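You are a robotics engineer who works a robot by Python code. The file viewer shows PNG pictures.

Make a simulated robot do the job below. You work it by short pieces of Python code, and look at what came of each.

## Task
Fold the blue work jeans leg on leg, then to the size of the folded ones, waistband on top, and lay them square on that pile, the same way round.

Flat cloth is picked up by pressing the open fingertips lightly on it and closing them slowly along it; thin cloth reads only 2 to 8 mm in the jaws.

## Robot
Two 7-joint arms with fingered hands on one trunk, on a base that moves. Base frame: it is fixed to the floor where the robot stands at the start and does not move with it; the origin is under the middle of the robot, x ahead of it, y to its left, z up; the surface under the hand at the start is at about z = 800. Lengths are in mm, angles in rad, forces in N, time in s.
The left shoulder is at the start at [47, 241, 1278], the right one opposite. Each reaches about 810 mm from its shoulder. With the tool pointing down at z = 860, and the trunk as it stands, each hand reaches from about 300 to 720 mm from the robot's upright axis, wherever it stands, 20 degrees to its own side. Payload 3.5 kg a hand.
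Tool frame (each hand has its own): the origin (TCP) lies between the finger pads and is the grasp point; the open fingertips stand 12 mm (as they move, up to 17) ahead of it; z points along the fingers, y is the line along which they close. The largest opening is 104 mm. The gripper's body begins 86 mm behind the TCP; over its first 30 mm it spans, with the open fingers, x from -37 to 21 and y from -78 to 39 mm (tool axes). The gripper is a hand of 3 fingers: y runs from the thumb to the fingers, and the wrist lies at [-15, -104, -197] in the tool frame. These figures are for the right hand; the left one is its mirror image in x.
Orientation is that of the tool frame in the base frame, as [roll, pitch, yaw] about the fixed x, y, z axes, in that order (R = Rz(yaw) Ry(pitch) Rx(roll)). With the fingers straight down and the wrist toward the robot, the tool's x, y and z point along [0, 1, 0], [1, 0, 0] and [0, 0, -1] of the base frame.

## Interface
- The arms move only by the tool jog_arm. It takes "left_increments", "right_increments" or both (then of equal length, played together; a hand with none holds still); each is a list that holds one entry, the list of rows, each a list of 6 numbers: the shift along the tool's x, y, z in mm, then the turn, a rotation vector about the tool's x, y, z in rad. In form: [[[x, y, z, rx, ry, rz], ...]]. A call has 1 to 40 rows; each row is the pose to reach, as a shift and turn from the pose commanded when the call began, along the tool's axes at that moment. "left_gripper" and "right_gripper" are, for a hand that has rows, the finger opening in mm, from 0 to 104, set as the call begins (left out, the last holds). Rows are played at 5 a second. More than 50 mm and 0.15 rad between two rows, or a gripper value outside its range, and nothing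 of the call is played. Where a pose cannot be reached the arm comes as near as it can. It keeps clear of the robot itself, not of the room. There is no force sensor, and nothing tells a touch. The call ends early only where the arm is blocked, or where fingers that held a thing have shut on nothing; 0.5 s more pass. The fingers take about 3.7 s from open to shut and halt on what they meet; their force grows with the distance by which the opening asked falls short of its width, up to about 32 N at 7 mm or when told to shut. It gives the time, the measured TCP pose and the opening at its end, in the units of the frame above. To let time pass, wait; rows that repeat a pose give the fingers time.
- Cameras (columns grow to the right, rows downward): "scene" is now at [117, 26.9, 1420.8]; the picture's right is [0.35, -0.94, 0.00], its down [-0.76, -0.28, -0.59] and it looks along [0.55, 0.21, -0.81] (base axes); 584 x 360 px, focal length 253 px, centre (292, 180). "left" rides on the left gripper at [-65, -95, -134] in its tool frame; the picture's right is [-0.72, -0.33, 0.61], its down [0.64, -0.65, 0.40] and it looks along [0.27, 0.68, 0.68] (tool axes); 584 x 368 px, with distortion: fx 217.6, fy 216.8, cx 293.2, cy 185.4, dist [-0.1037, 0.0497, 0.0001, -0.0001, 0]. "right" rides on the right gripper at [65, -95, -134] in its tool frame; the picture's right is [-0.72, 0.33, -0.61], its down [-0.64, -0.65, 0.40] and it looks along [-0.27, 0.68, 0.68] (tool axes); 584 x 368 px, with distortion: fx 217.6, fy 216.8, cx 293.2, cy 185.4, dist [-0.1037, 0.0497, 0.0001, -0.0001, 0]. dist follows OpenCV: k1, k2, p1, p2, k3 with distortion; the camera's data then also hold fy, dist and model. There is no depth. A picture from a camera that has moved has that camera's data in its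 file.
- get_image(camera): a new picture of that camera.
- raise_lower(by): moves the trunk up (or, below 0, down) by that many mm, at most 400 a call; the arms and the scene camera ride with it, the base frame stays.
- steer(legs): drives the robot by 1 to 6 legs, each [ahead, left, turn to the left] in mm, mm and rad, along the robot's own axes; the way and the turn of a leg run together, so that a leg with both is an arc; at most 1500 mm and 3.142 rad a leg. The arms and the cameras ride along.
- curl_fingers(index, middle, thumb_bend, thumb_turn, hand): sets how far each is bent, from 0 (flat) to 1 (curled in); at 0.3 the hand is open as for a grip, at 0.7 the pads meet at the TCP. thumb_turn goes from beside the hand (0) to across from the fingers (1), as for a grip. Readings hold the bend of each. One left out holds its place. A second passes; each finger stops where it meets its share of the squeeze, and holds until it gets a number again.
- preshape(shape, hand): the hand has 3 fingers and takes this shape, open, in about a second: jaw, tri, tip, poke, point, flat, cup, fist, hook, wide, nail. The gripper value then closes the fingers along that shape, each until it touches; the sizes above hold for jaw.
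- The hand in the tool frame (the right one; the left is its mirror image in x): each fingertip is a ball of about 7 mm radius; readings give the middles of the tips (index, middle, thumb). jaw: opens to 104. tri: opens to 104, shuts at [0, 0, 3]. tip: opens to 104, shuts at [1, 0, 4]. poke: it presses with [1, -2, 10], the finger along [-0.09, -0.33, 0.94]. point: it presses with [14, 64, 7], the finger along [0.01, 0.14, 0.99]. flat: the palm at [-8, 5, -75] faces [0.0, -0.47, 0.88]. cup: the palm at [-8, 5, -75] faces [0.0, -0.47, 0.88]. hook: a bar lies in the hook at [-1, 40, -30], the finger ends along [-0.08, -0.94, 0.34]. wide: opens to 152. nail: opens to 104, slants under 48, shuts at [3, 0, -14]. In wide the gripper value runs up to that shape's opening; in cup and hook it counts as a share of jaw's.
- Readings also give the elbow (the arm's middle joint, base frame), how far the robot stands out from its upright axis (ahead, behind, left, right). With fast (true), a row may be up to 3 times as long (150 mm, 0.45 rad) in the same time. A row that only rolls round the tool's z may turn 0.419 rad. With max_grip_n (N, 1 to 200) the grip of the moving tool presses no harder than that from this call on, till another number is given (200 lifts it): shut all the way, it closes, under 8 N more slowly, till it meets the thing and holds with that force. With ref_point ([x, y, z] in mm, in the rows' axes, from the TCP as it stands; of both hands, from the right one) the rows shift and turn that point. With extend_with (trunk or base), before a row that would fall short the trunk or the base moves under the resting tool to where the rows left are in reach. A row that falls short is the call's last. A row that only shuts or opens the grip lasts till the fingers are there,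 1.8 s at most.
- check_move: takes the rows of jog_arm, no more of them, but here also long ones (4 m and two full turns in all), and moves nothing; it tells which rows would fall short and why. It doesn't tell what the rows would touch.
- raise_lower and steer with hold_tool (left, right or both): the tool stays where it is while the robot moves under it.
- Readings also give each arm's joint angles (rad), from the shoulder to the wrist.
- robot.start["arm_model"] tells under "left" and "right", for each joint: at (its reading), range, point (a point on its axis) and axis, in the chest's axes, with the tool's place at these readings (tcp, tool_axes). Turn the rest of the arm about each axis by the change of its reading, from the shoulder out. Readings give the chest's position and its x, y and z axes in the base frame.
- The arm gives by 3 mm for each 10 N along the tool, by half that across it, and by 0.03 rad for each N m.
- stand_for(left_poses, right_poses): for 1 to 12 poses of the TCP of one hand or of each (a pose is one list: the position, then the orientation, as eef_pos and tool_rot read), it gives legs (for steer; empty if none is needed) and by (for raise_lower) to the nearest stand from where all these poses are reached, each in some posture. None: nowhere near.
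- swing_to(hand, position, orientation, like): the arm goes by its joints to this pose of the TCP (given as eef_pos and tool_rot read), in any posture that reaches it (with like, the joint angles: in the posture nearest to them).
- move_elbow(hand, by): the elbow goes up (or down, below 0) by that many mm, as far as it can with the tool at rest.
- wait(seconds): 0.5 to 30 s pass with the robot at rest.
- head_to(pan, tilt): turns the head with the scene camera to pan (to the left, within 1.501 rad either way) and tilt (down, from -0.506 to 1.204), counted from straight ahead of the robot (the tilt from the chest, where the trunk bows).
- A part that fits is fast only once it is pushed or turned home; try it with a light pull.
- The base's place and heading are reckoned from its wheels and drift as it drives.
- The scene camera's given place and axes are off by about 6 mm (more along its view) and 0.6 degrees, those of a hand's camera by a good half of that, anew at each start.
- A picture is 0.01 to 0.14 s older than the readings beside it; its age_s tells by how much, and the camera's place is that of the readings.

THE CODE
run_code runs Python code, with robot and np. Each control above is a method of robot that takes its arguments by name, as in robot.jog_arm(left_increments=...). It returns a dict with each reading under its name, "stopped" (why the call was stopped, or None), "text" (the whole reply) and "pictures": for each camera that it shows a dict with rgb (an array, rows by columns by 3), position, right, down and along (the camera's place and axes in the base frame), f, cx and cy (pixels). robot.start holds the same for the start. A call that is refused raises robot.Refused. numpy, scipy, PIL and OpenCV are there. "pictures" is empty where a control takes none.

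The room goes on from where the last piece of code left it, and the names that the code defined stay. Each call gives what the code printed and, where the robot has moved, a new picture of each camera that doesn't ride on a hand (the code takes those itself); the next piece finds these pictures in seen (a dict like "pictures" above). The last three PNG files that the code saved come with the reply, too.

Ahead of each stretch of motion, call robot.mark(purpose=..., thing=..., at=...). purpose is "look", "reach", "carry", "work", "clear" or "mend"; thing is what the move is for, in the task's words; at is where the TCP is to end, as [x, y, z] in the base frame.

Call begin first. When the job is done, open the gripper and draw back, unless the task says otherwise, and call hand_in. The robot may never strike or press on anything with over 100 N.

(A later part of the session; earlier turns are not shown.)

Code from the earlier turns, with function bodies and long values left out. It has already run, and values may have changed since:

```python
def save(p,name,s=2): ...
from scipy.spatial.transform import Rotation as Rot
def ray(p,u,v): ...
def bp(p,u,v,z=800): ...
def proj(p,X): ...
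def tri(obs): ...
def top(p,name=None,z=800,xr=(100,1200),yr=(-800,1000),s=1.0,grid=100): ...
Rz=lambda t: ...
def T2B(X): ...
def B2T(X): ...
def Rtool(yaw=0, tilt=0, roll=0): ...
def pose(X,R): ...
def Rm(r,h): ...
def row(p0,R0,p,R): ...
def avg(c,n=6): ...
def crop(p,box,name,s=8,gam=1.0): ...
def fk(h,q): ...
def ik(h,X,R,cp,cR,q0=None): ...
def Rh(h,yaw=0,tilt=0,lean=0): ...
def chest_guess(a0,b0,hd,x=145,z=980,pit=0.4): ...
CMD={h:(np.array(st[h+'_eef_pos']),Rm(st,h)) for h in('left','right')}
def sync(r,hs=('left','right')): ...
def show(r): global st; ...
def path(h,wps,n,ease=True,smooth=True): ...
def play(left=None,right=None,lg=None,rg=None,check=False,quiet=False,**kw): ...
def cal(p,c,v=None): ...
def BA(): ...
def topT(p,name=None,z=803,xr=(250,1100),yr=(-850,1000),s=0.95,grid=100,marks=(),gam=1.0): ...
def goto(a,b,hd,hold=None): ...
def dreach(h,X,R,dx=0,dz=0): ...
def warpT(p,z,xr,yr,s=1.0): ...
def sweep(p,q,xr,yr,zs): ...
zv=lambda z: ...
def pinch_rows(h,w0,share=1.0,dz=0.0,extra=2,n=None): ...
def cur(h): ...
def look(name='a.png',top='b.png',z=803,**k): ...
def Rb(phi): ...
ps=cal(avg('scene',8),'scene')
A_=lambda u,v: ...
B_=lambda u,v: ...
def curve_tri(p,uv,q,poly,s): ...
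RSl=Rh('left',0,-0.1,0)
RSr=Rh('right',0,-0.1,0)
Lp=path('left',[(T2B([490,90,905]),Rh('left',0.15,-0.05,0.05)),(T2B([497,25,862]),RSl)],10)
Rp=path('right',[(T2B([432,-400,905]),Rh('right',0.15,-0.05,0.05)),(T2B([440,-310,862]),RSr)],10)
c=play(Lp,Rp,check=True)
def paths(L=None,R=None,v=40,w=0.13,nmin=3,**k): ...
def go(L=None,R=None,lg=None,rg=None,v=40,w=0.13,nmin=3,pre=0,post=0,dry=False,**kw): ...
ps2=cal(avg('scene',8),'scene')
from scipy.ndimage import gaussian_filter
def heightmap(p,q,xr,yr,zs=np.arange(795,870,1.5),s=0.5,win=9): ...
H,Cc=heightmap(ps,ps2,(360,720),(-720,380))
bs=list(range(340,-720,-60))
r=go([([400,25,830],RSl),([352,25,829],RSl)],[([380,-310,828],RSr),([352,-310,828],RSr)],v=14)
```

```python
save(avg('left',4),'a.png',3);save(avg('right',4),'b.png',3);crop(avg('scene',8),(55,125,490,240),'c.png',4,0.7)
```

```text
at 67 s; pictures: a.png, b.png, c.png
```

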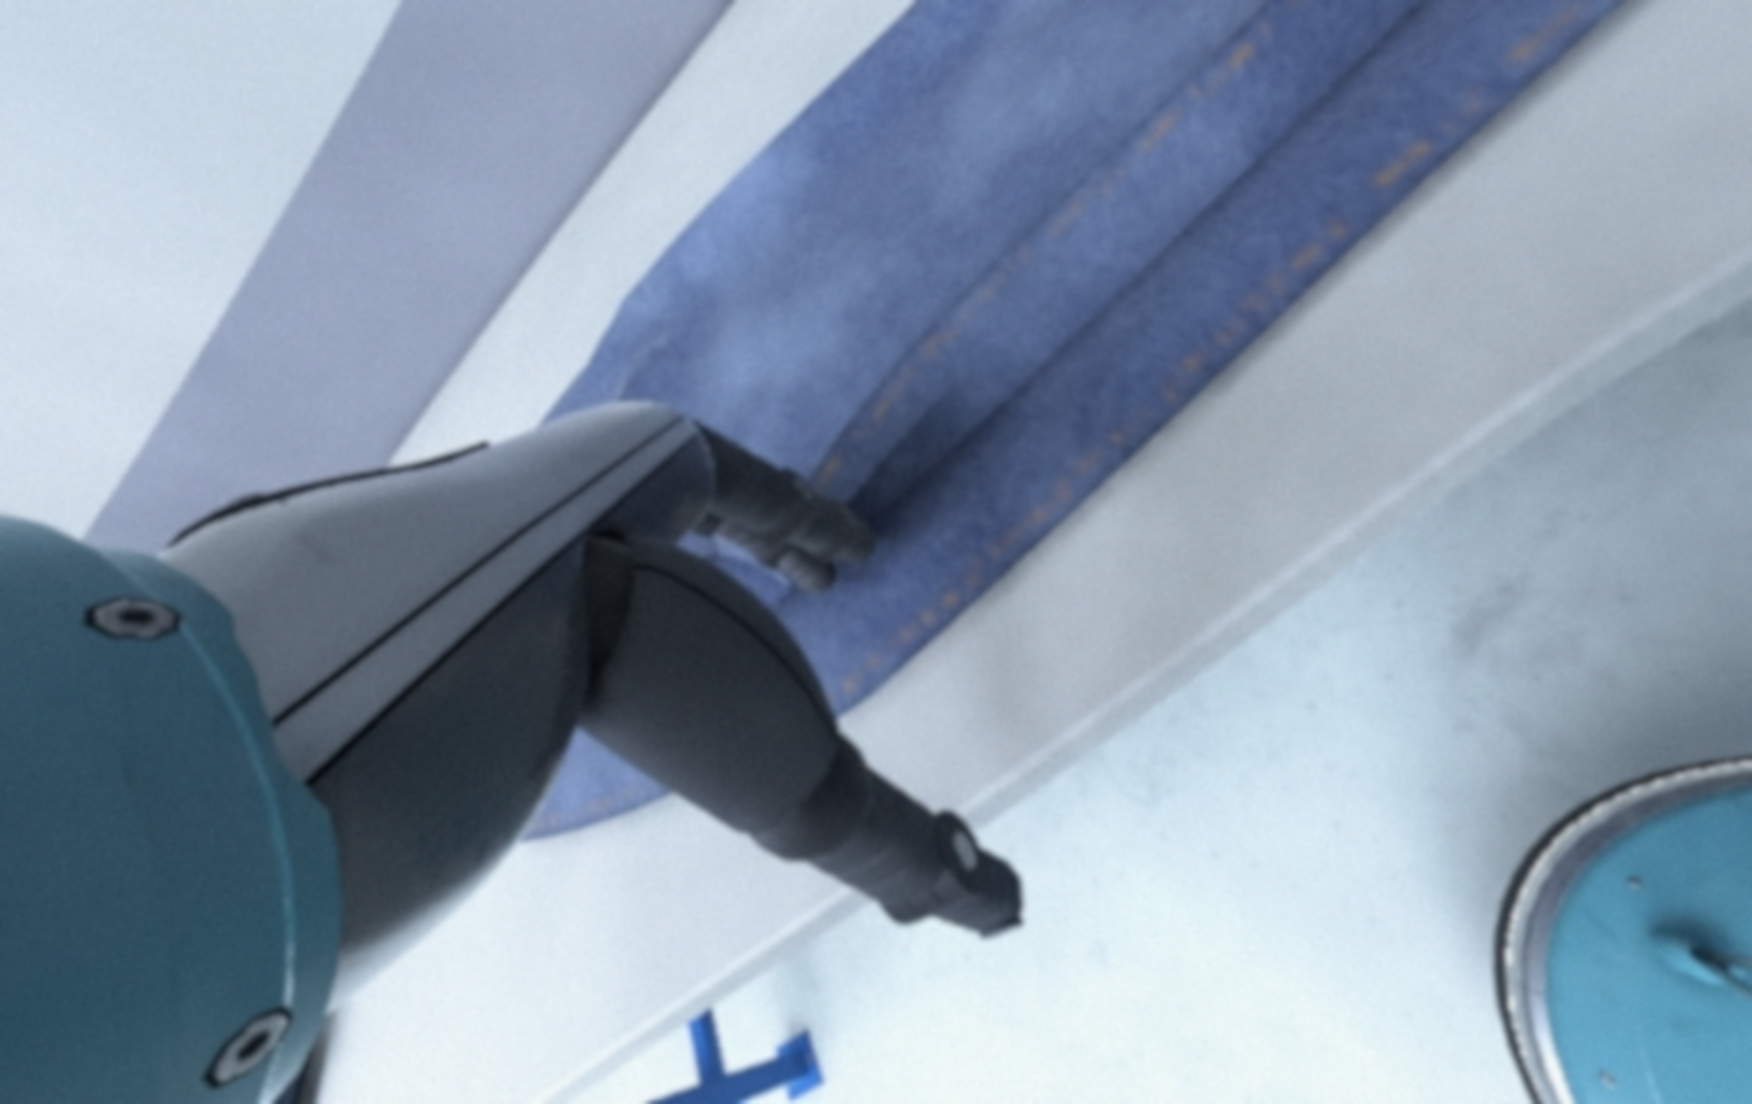

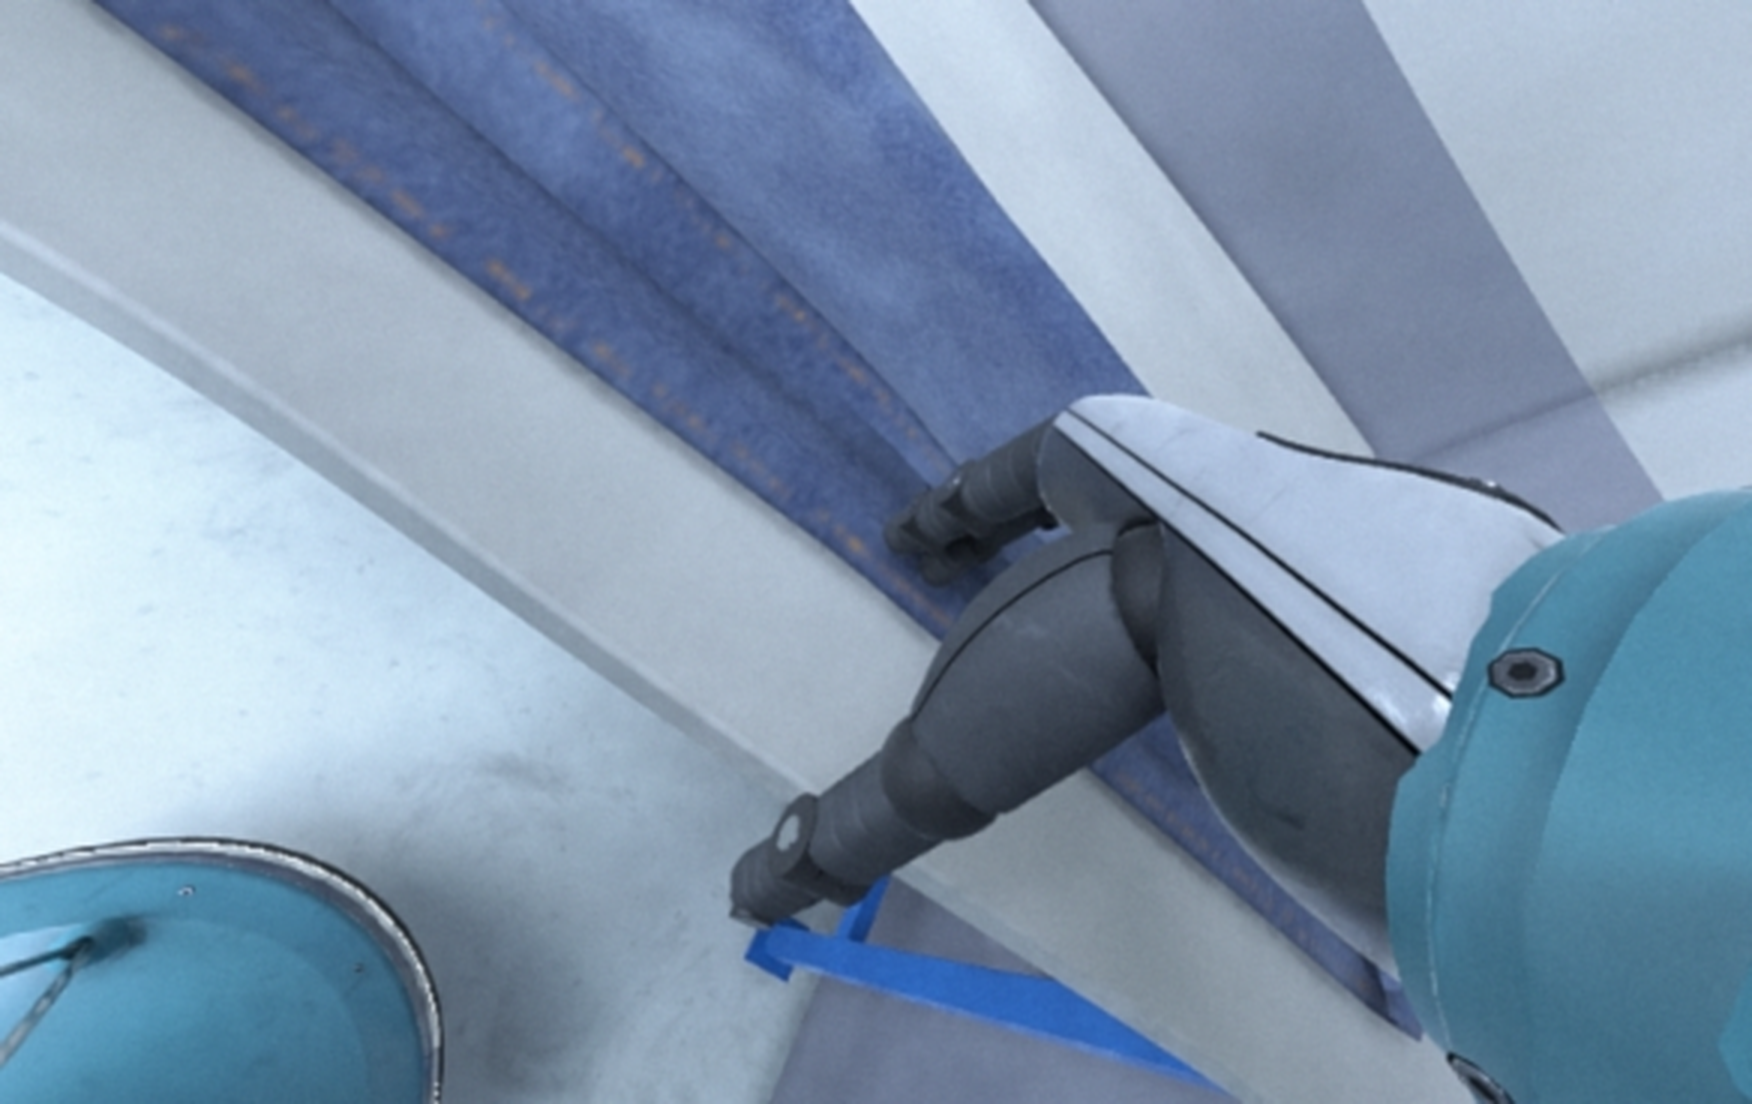

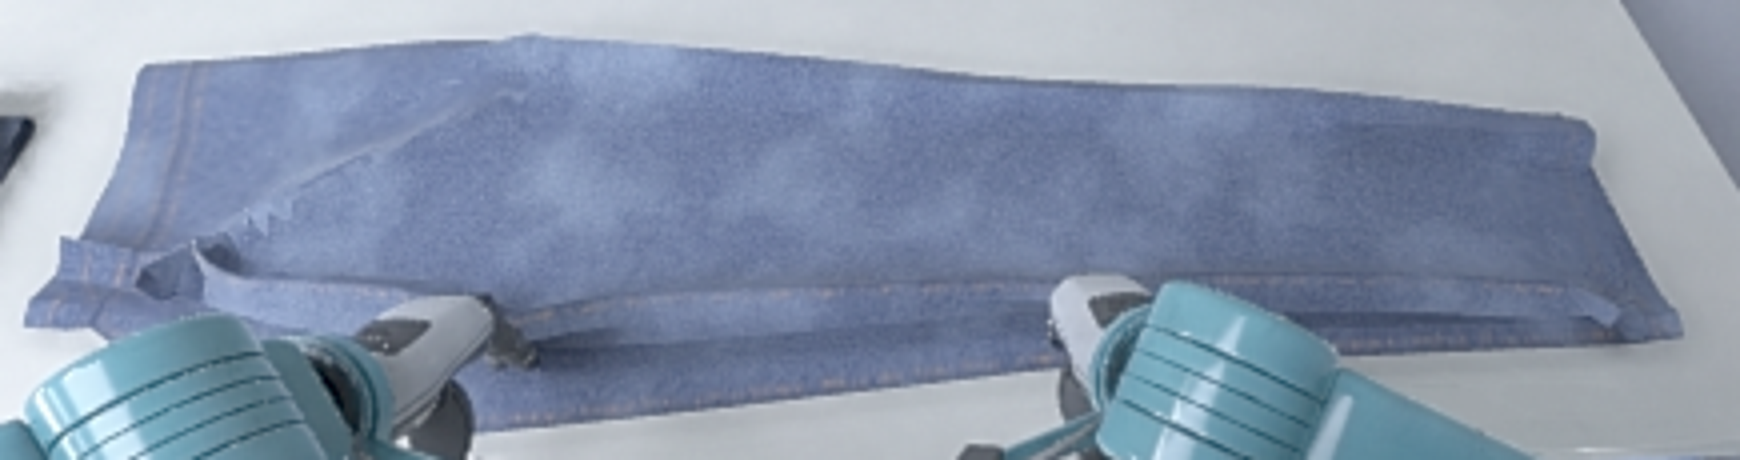

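```python
ps=cal(avg('scene',8),'scene');pl=cal(avg('left',4),'left');pr=cal(avg('right',4),'right')
C_=lambda u,v:(55+u/4,125+v/4)
polyL=[(820,480),(880,410),(940,345),(1060,225),(1150,135),(1265,25)]
polyR=[(480,10),(560,85),(640,160),(725,240),(790,310),(880,390),(940,455)]
for uv in((570,312),(620,301),(700,297),(780,293)): print('L',curve_tri(ps,C_(*uv),pl,polyL,3))
for uv in((780,293),(850,290),(920,286),(1000,284)): print('R',curve_tri(ps,C_(*uv),pr,polyR,3))
print([B2T(bp(pl,u/3,v/3,810)).round() for u,v in((900,500),(1100,310),(1300,120))],[B2T(bp(pr,u/3,v/3,810)).round() for u,v in((400,60),(600,250),(800,400))])
print([B2T(bp(ps,*C_(*uv),830)).round() for uv in((200,245),(240,275),(330,287),(420,292),(1300,278),(1500,285))])
```

```text
L (np.float64(0.1), array([433.,  -6., 834.]))
L (np.float64(0.0), array([443., -33., 828.]))
L (np.float64(0.0), array([442., -83., 831.]))
L (np.float64(0.0), array([ 441., -132.,  834.]))
R (np.float64(0.0), array([ 444., -132.,  828.]))
R (np.float64(0.1), array([ 443., -175.,  830.]))
R (np.float64(0.0), array([ 446., -218.,  825.]))
R (np.float64(0.0), array([ 443., -268.,  829.]))
[array([421.,   3., 810.]), array([424., -85., 810.]), array([ 427., -161.,  810.])] [array([ 424., -103.,  810.]), array([ 422., -175.,  810.]), array([ 433., -251.,  810.])]
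[array([496., 238., 830.]), array([472., 205., 830.]), array([461., 146., 830.]), array([454.,  90., 830.]), array([ 438., -454.,  830.]), array([ 426., -577.,  830.])]
at 67 s; pictures: none, as the robot has not moved
```

```python
RVl=Rh('left',0,0,0);RVr=Rh('right',0,0,0)
robot.mark(purpose='mend',thing='turned-up seam of the blue work jeans',at=[float(v) for v in T2B([445,85,825])])
r=go([([356,32,862],RSl),([435,80,872],RVl),([448,85,850],RVl),([448,85,825],RVl)],[([356,-300,862],RSr),([428,-215,872],RVr),([440,-210,850],RVr),([440,-210,824],RVr)],lg=54,rg=54,v=22)
save(avg('left',3),'a.png');save(avg('right',3),'b.png')
```

```text
t 70.4 stopped None
  left T [448.5  84.4 825.3] d_cmd [ 0.5 -0.6  0.3] rot err 0.006 w 53.2 elbowT [ 120.  263. 1060.] q [0.422, 0.984, -0.723, 1.958, 0.452, -1.037, 0.869]
  right T [ 440.4 -209.5  824.6] d_cmd [0.4 0.5 0.6] rot err 0.010 w 53.7 elbowT [ 215. -473.  978.] q [0.667, 0.133, -1.1, 1.696, -0.016, -1.543, 1.114]
  baseT [ -14.63 -219.23] hd 0.001 trunk [-323.0, 431.0] chestT [  24.49 -218.53 1229.6 ] pitch 0.109 out [530.0, 240.0, 560.0, 320.0]
at 70 s; pictures: scene, a.png, b.png
```

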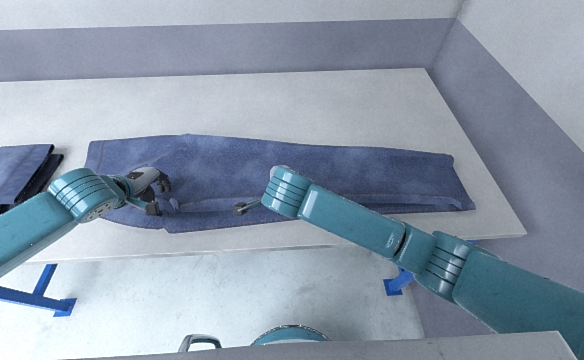

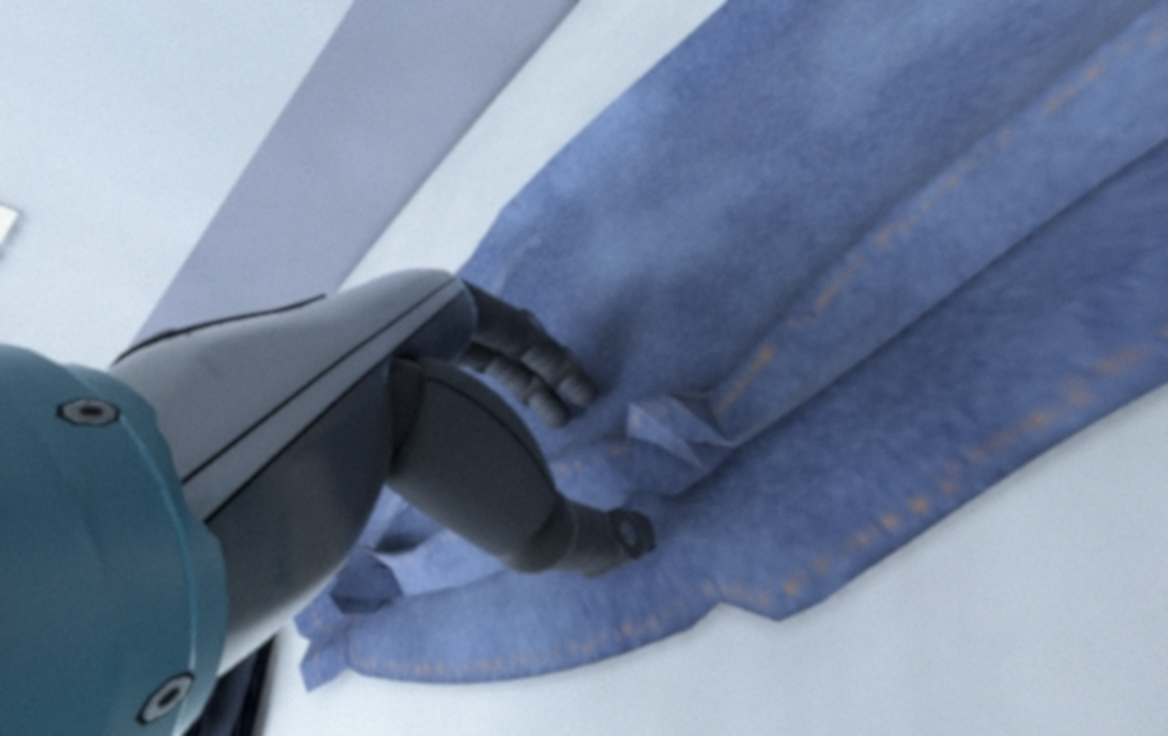

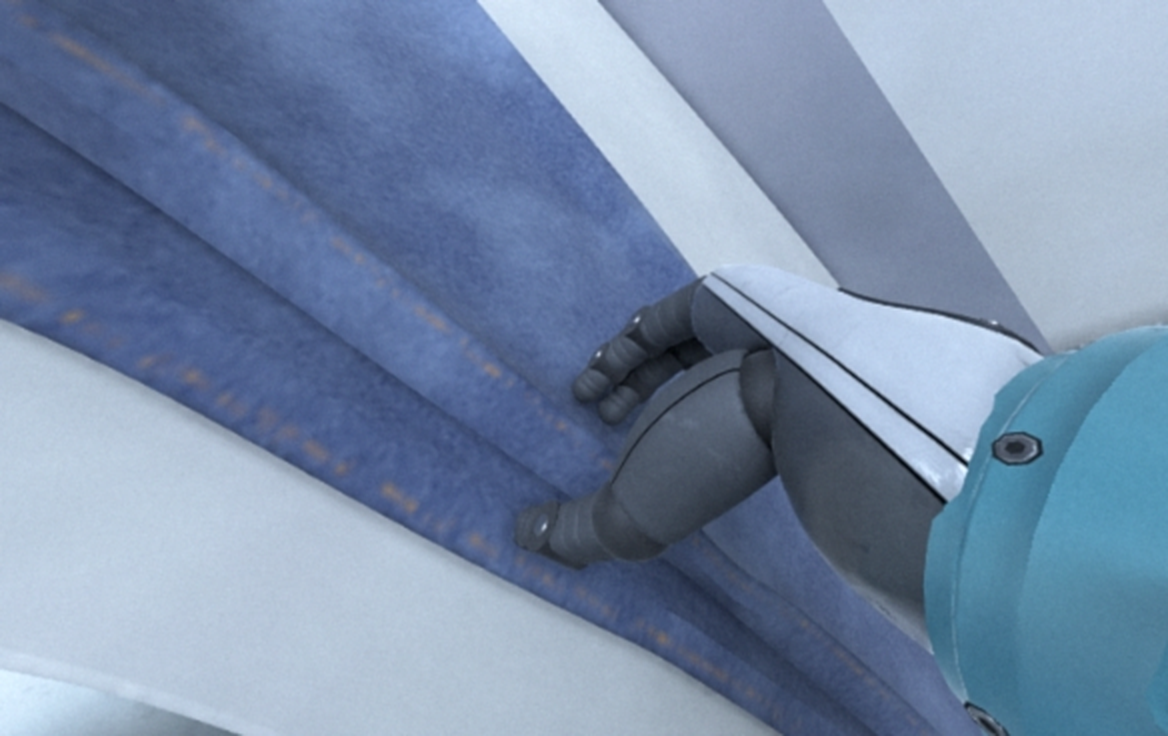

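```python
r=play(pinch_rows('left',54,0.4,-1),pinch_rows('right',54,0.45,-1.5),lg=0,rg=0,max_grip_n=15)
print(r['left_fingertips'],r['right_fingertips'])
r=go([([425,85,832],Rh('left',0,0.3,0)),([402,85,828],Rh('left',0,0.65,0))],[([415,-210,831],Rh('right',0,0.3,0)),([394,-210,827],Rh('right',0,0.65,0))],v=12,w=0.11)
print(r['left_fingertips'],r['right_fingertips'])
p=look();save(avg('left',3),'c.png')
```

```text
t 73.3 stopped None
  left T [438.5  84.2 825.1] d_cmd [ 0.5 -0.8  1.1] rot err 0.007 w 0.0 elbowT [ 114.  266. 1063.] q [0.391, 1.005, -0.716, 1.993, 0.436, -1.033, 0.894]
  right T [ 428.9 -209.4  823.2] d_cmd [0.2 0.6 0.7] rot err 0.010 w 0.0 elbowT [ 210. -476.  974.] q [0.644, 0.14, -1.11, 1.731, -0.033, -1.56, 1.126]
  baseT [ -14.63 -219.23] hd 0.001 trunk [-323.0, 431.0] chestT [  24.27 -218.59 1229.6 ] pitch 0.109 out [500.0, 240.0, 560.0, 320.0]
[[-9.7, 2.0, 4.0], [11.1, -0.8, 4.1], [0.1, -3.0, 3.1]] [[4.0, 1.3, 3.0], [-11.1, -0.6, 4.3], [-1.6, -6.1, 3.2]]
t 75.6 stopped None
  left T [402.3  84.3 828.1] d_cmd [ 0.3 -0.7  0.1] rot err 0.003 w 0.0 elbowT [ -22.  236. 1023.] q [-0.33, 0.826, -0.358, 2.053, -0.972, -0.586, 1.66]
  right T [ 394.1 -209.6  828.2] d_cmd [0.1 0.4 1.2] rot err 0.007 w 0.0 elbowT [ 155. -500.  948.] q [0.48, 0.232, -1.48, 1.775, -0.901, -1.489, 1.541]
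  baseT [ -14.63 -219.23] hd 0.001 trunk [-323.0, 431.0] chestT [  24.78 -218.58 1228.7 ] pitch 0.110 out [440.0, 240.0, 530.0, 330.0]
[[-7.5, 2.1, 3.5], [13.0, 4.6, 4.5], [2.8, -2.5, 0.6]] [[6.9, 4.3, 3.6], [-11.5, 3.2, 2.8], [-1.1, -5.6, 2.9]]
at 76 s; pictures: scene, a.png, b.png, c.png
```

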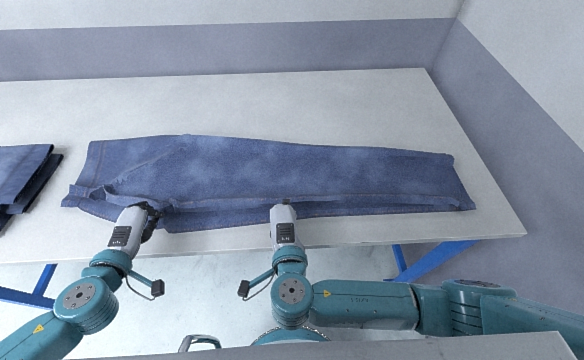

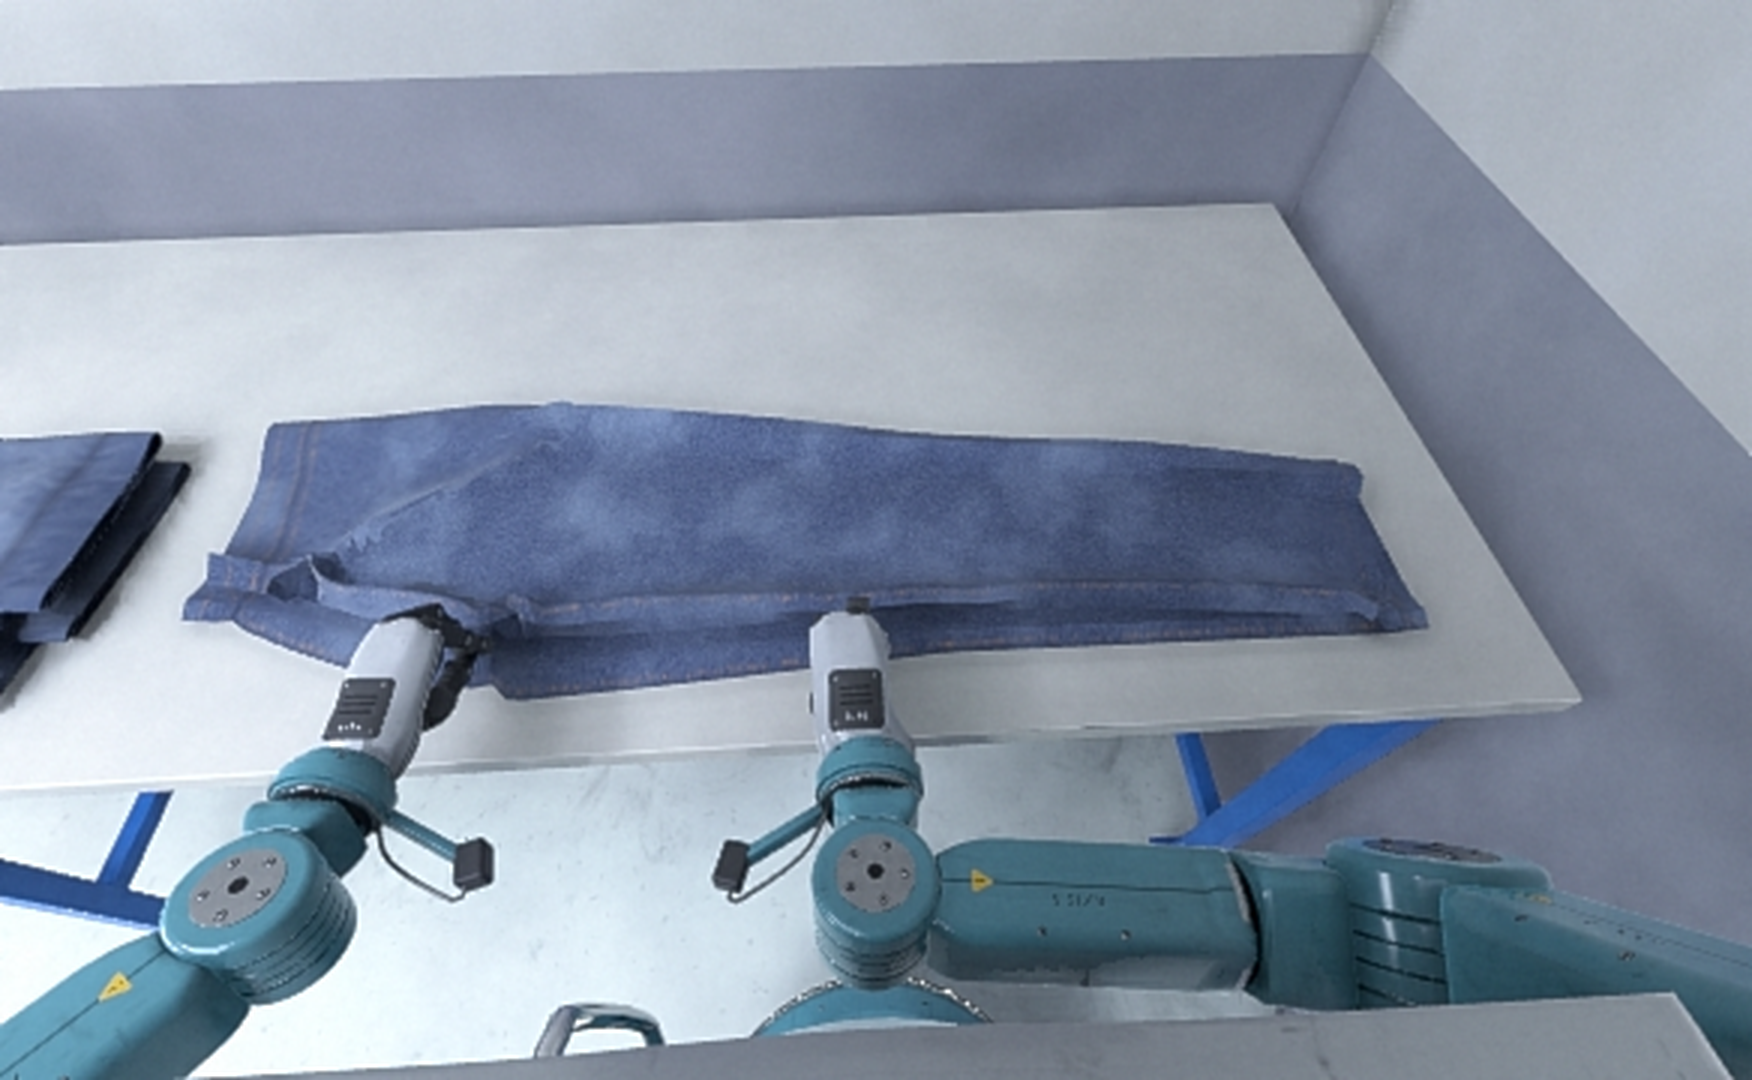

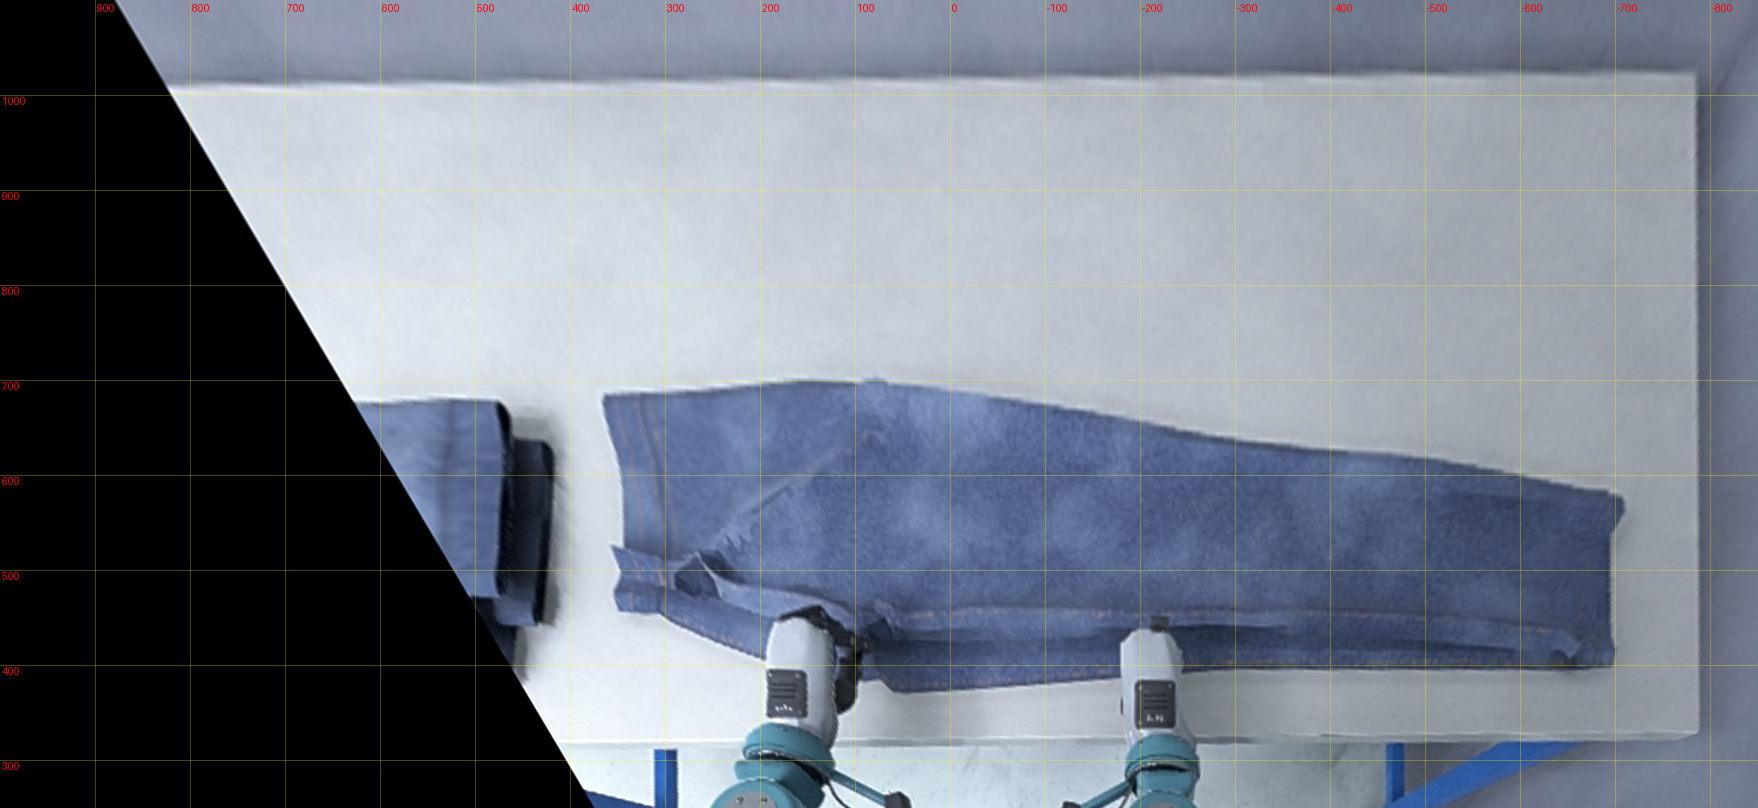

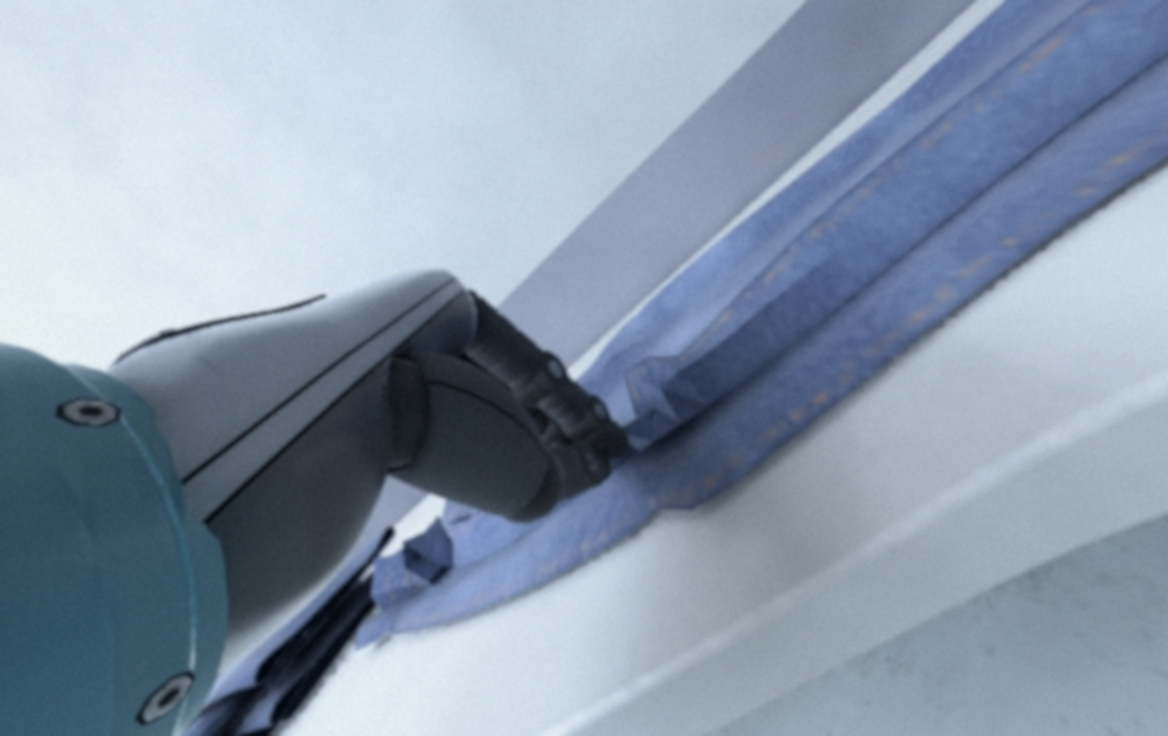

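```python
robot.mark(purpose='mend',thing='turned-up seam of the blue work jeans',at=[float(v) for v in T2B([444,135,815])])
r=go([([404,90,858],Rh('left',0,0.4,0)),([438,130,865],RVl),([444,135,848],RVl),([444,135,815.5],RVl)],[([396,-200,858],Rh('right',0,0.4,0)),([426,-122,865],RVr),([432,-112,848],RVr),([432,-112,815],RVr)],lg=74,rg=70,v=20,w=0.1,pre=1,max_grip_n=200)
save(avg('left',3),'a.png');save(avg('right',3),'b.png')
print(r['left_fingertips'],r['right_fingertips'])
```

```text
t 80.1 stopped None
  left T [444.4 133.9 816.8] d_cmd [ 0.4 -1.1  1.3] rot err 0.007 w 75.7 elbowT [ 102.  281. 1080.] q [0.347, 1.084, -0.665, 1.894, 0.531, -0.885, 0.803]
  right T [ 432.2 -111.5  816.8] d_cmd [0.2 0.5 1.8] rot err 0.007 w 70.6 elbowT [ 254. -395. 1017.] q [0.874, -0.115, -1.377, 1.365, 0.094, -1.506, 1.377]
  baseT [ -14.63 -219.23] hd 0.001 trunk [-323.0, 431.0] chestT [  24.27 -218.59 1229.6 ] pitch 0.109 out [530.0, 240.0, 570.0, 300.0]
[[-5.5, 44.8, 4.5], [11.5, 45.0, 4.1], [0.3, -45.1, 3.0]] [[6.0, 41.0, 3.7], [-10.1, 42.9, 4.2], [-0.5, -43.1, 3.4]]
at 80 s; pictures: scene, a.png, b.png
```

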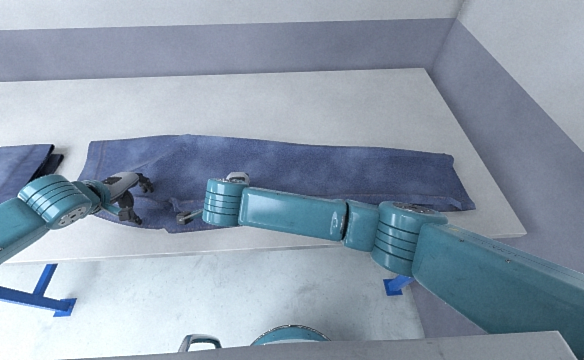

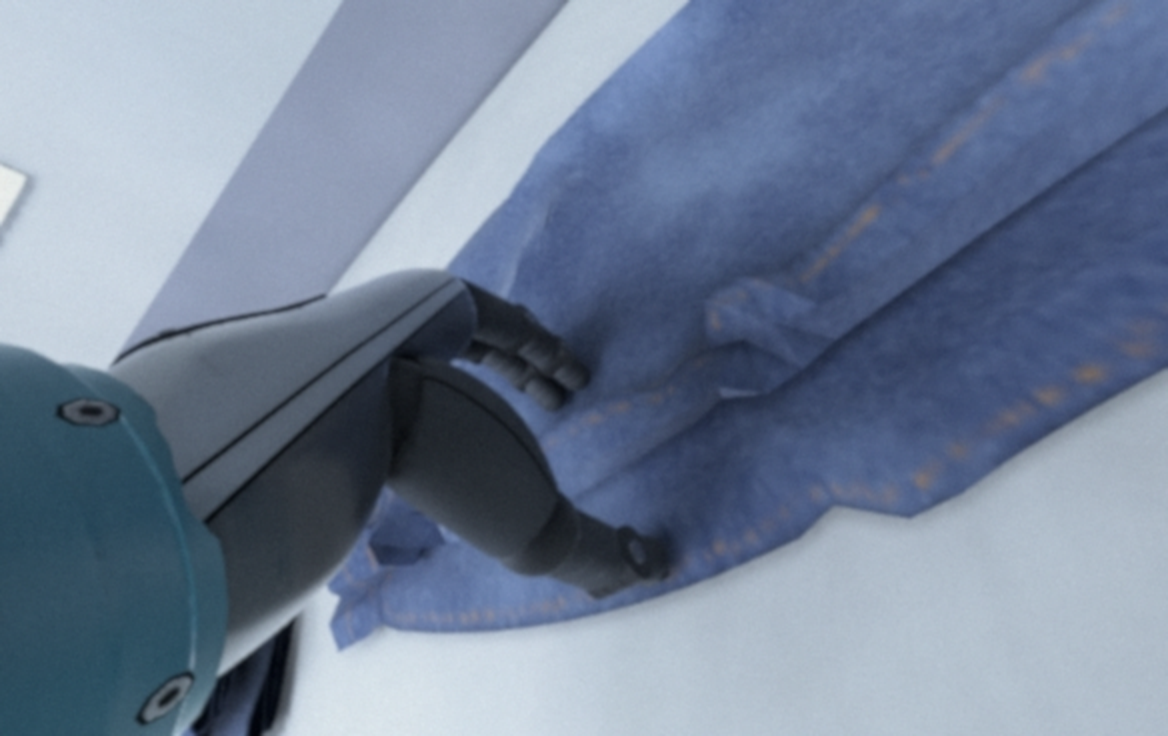

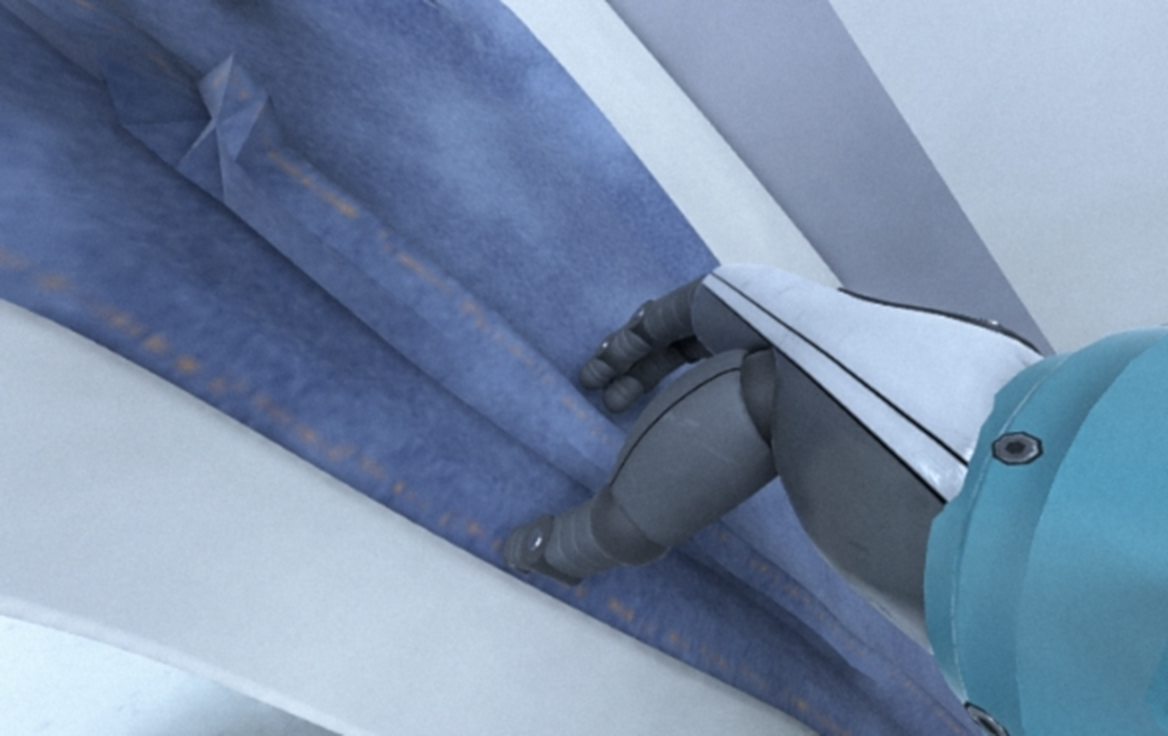

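```python
r=play(pinch_rows('left',54,1.0,0.7,extra=1),pinch_rows('right',50,1.0,1.2,extra=1),lg=24,rg=24)
save(avg('left',3),'a.png');save(avg('right',3),'b.png');p=look('c.png',None)
print(r['left_fingertips'],r['right_fingertips'])
```

```text
Traceback (most recent call last):
  File "code38", line 2, in <module>
    r=play(pinch_rows('left',54,1.0,0.7,extra=1),pinch_rows('right',50,1.0,1.2,extra=1),lg=24,rg=24)
  File "code8", line 35, in play
    r=robot.jog_arm(**a,**kw)
Refused: give rows for one hand, or as many for the one as for the other
at 80 s; pictures: none, as the robot has not moved
```

```python
r=play(pinch_rows('left',54,1.0,0.7,extra=1,n=9),pinch_rows('right',50,1.0,1.2,extra=1,n=9),lg=24,rg=24)
save(avg('left',3),'a.png');save(avg('right',3),'b.png');p=look('c.png',None)
print(r['left_fingertips'],r['right_fingertips'])
```

```text
t 82.7 stopped None
  left T [419.6 133.8 817.3] d_cmd [ 0.6 -1.2  1.1] rot err 0.008 w 11.4 elbowT [  88.  290. 1093.] q [0.26, 1.147, -0.642, 1.977, 0.487, -0.871, 0.883]
  right T [ 409.6 -111.8  817.5] d_cmd [0.6 0.2 1.3] rot err 0.007 w 8.8 elbowT [ 264. -403. 1027.] q [0.935, -0.091, -1.501, 1.445, 0.175, -1.553, 1.503]
  baseT [ -14.63 -219.23] hd 0.001 trunk [-323.0, 431.0] chestT [  24.45 -218.72 1229.7 ] pitch 0.109 out [490.0, 240.0, 580.0, 300.0]
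[[-5.1, 9.4, 3.8], [11.2, 12.6, 4.1], [-0.9, -14.2, 3.4]] [[6.2, 9.8, 3.7], [-10.0, 11.7, 4.2], [0.2, -13.4, 2.7]]
at 83 s; pictures: scene, a.png, b.png, c.png
```

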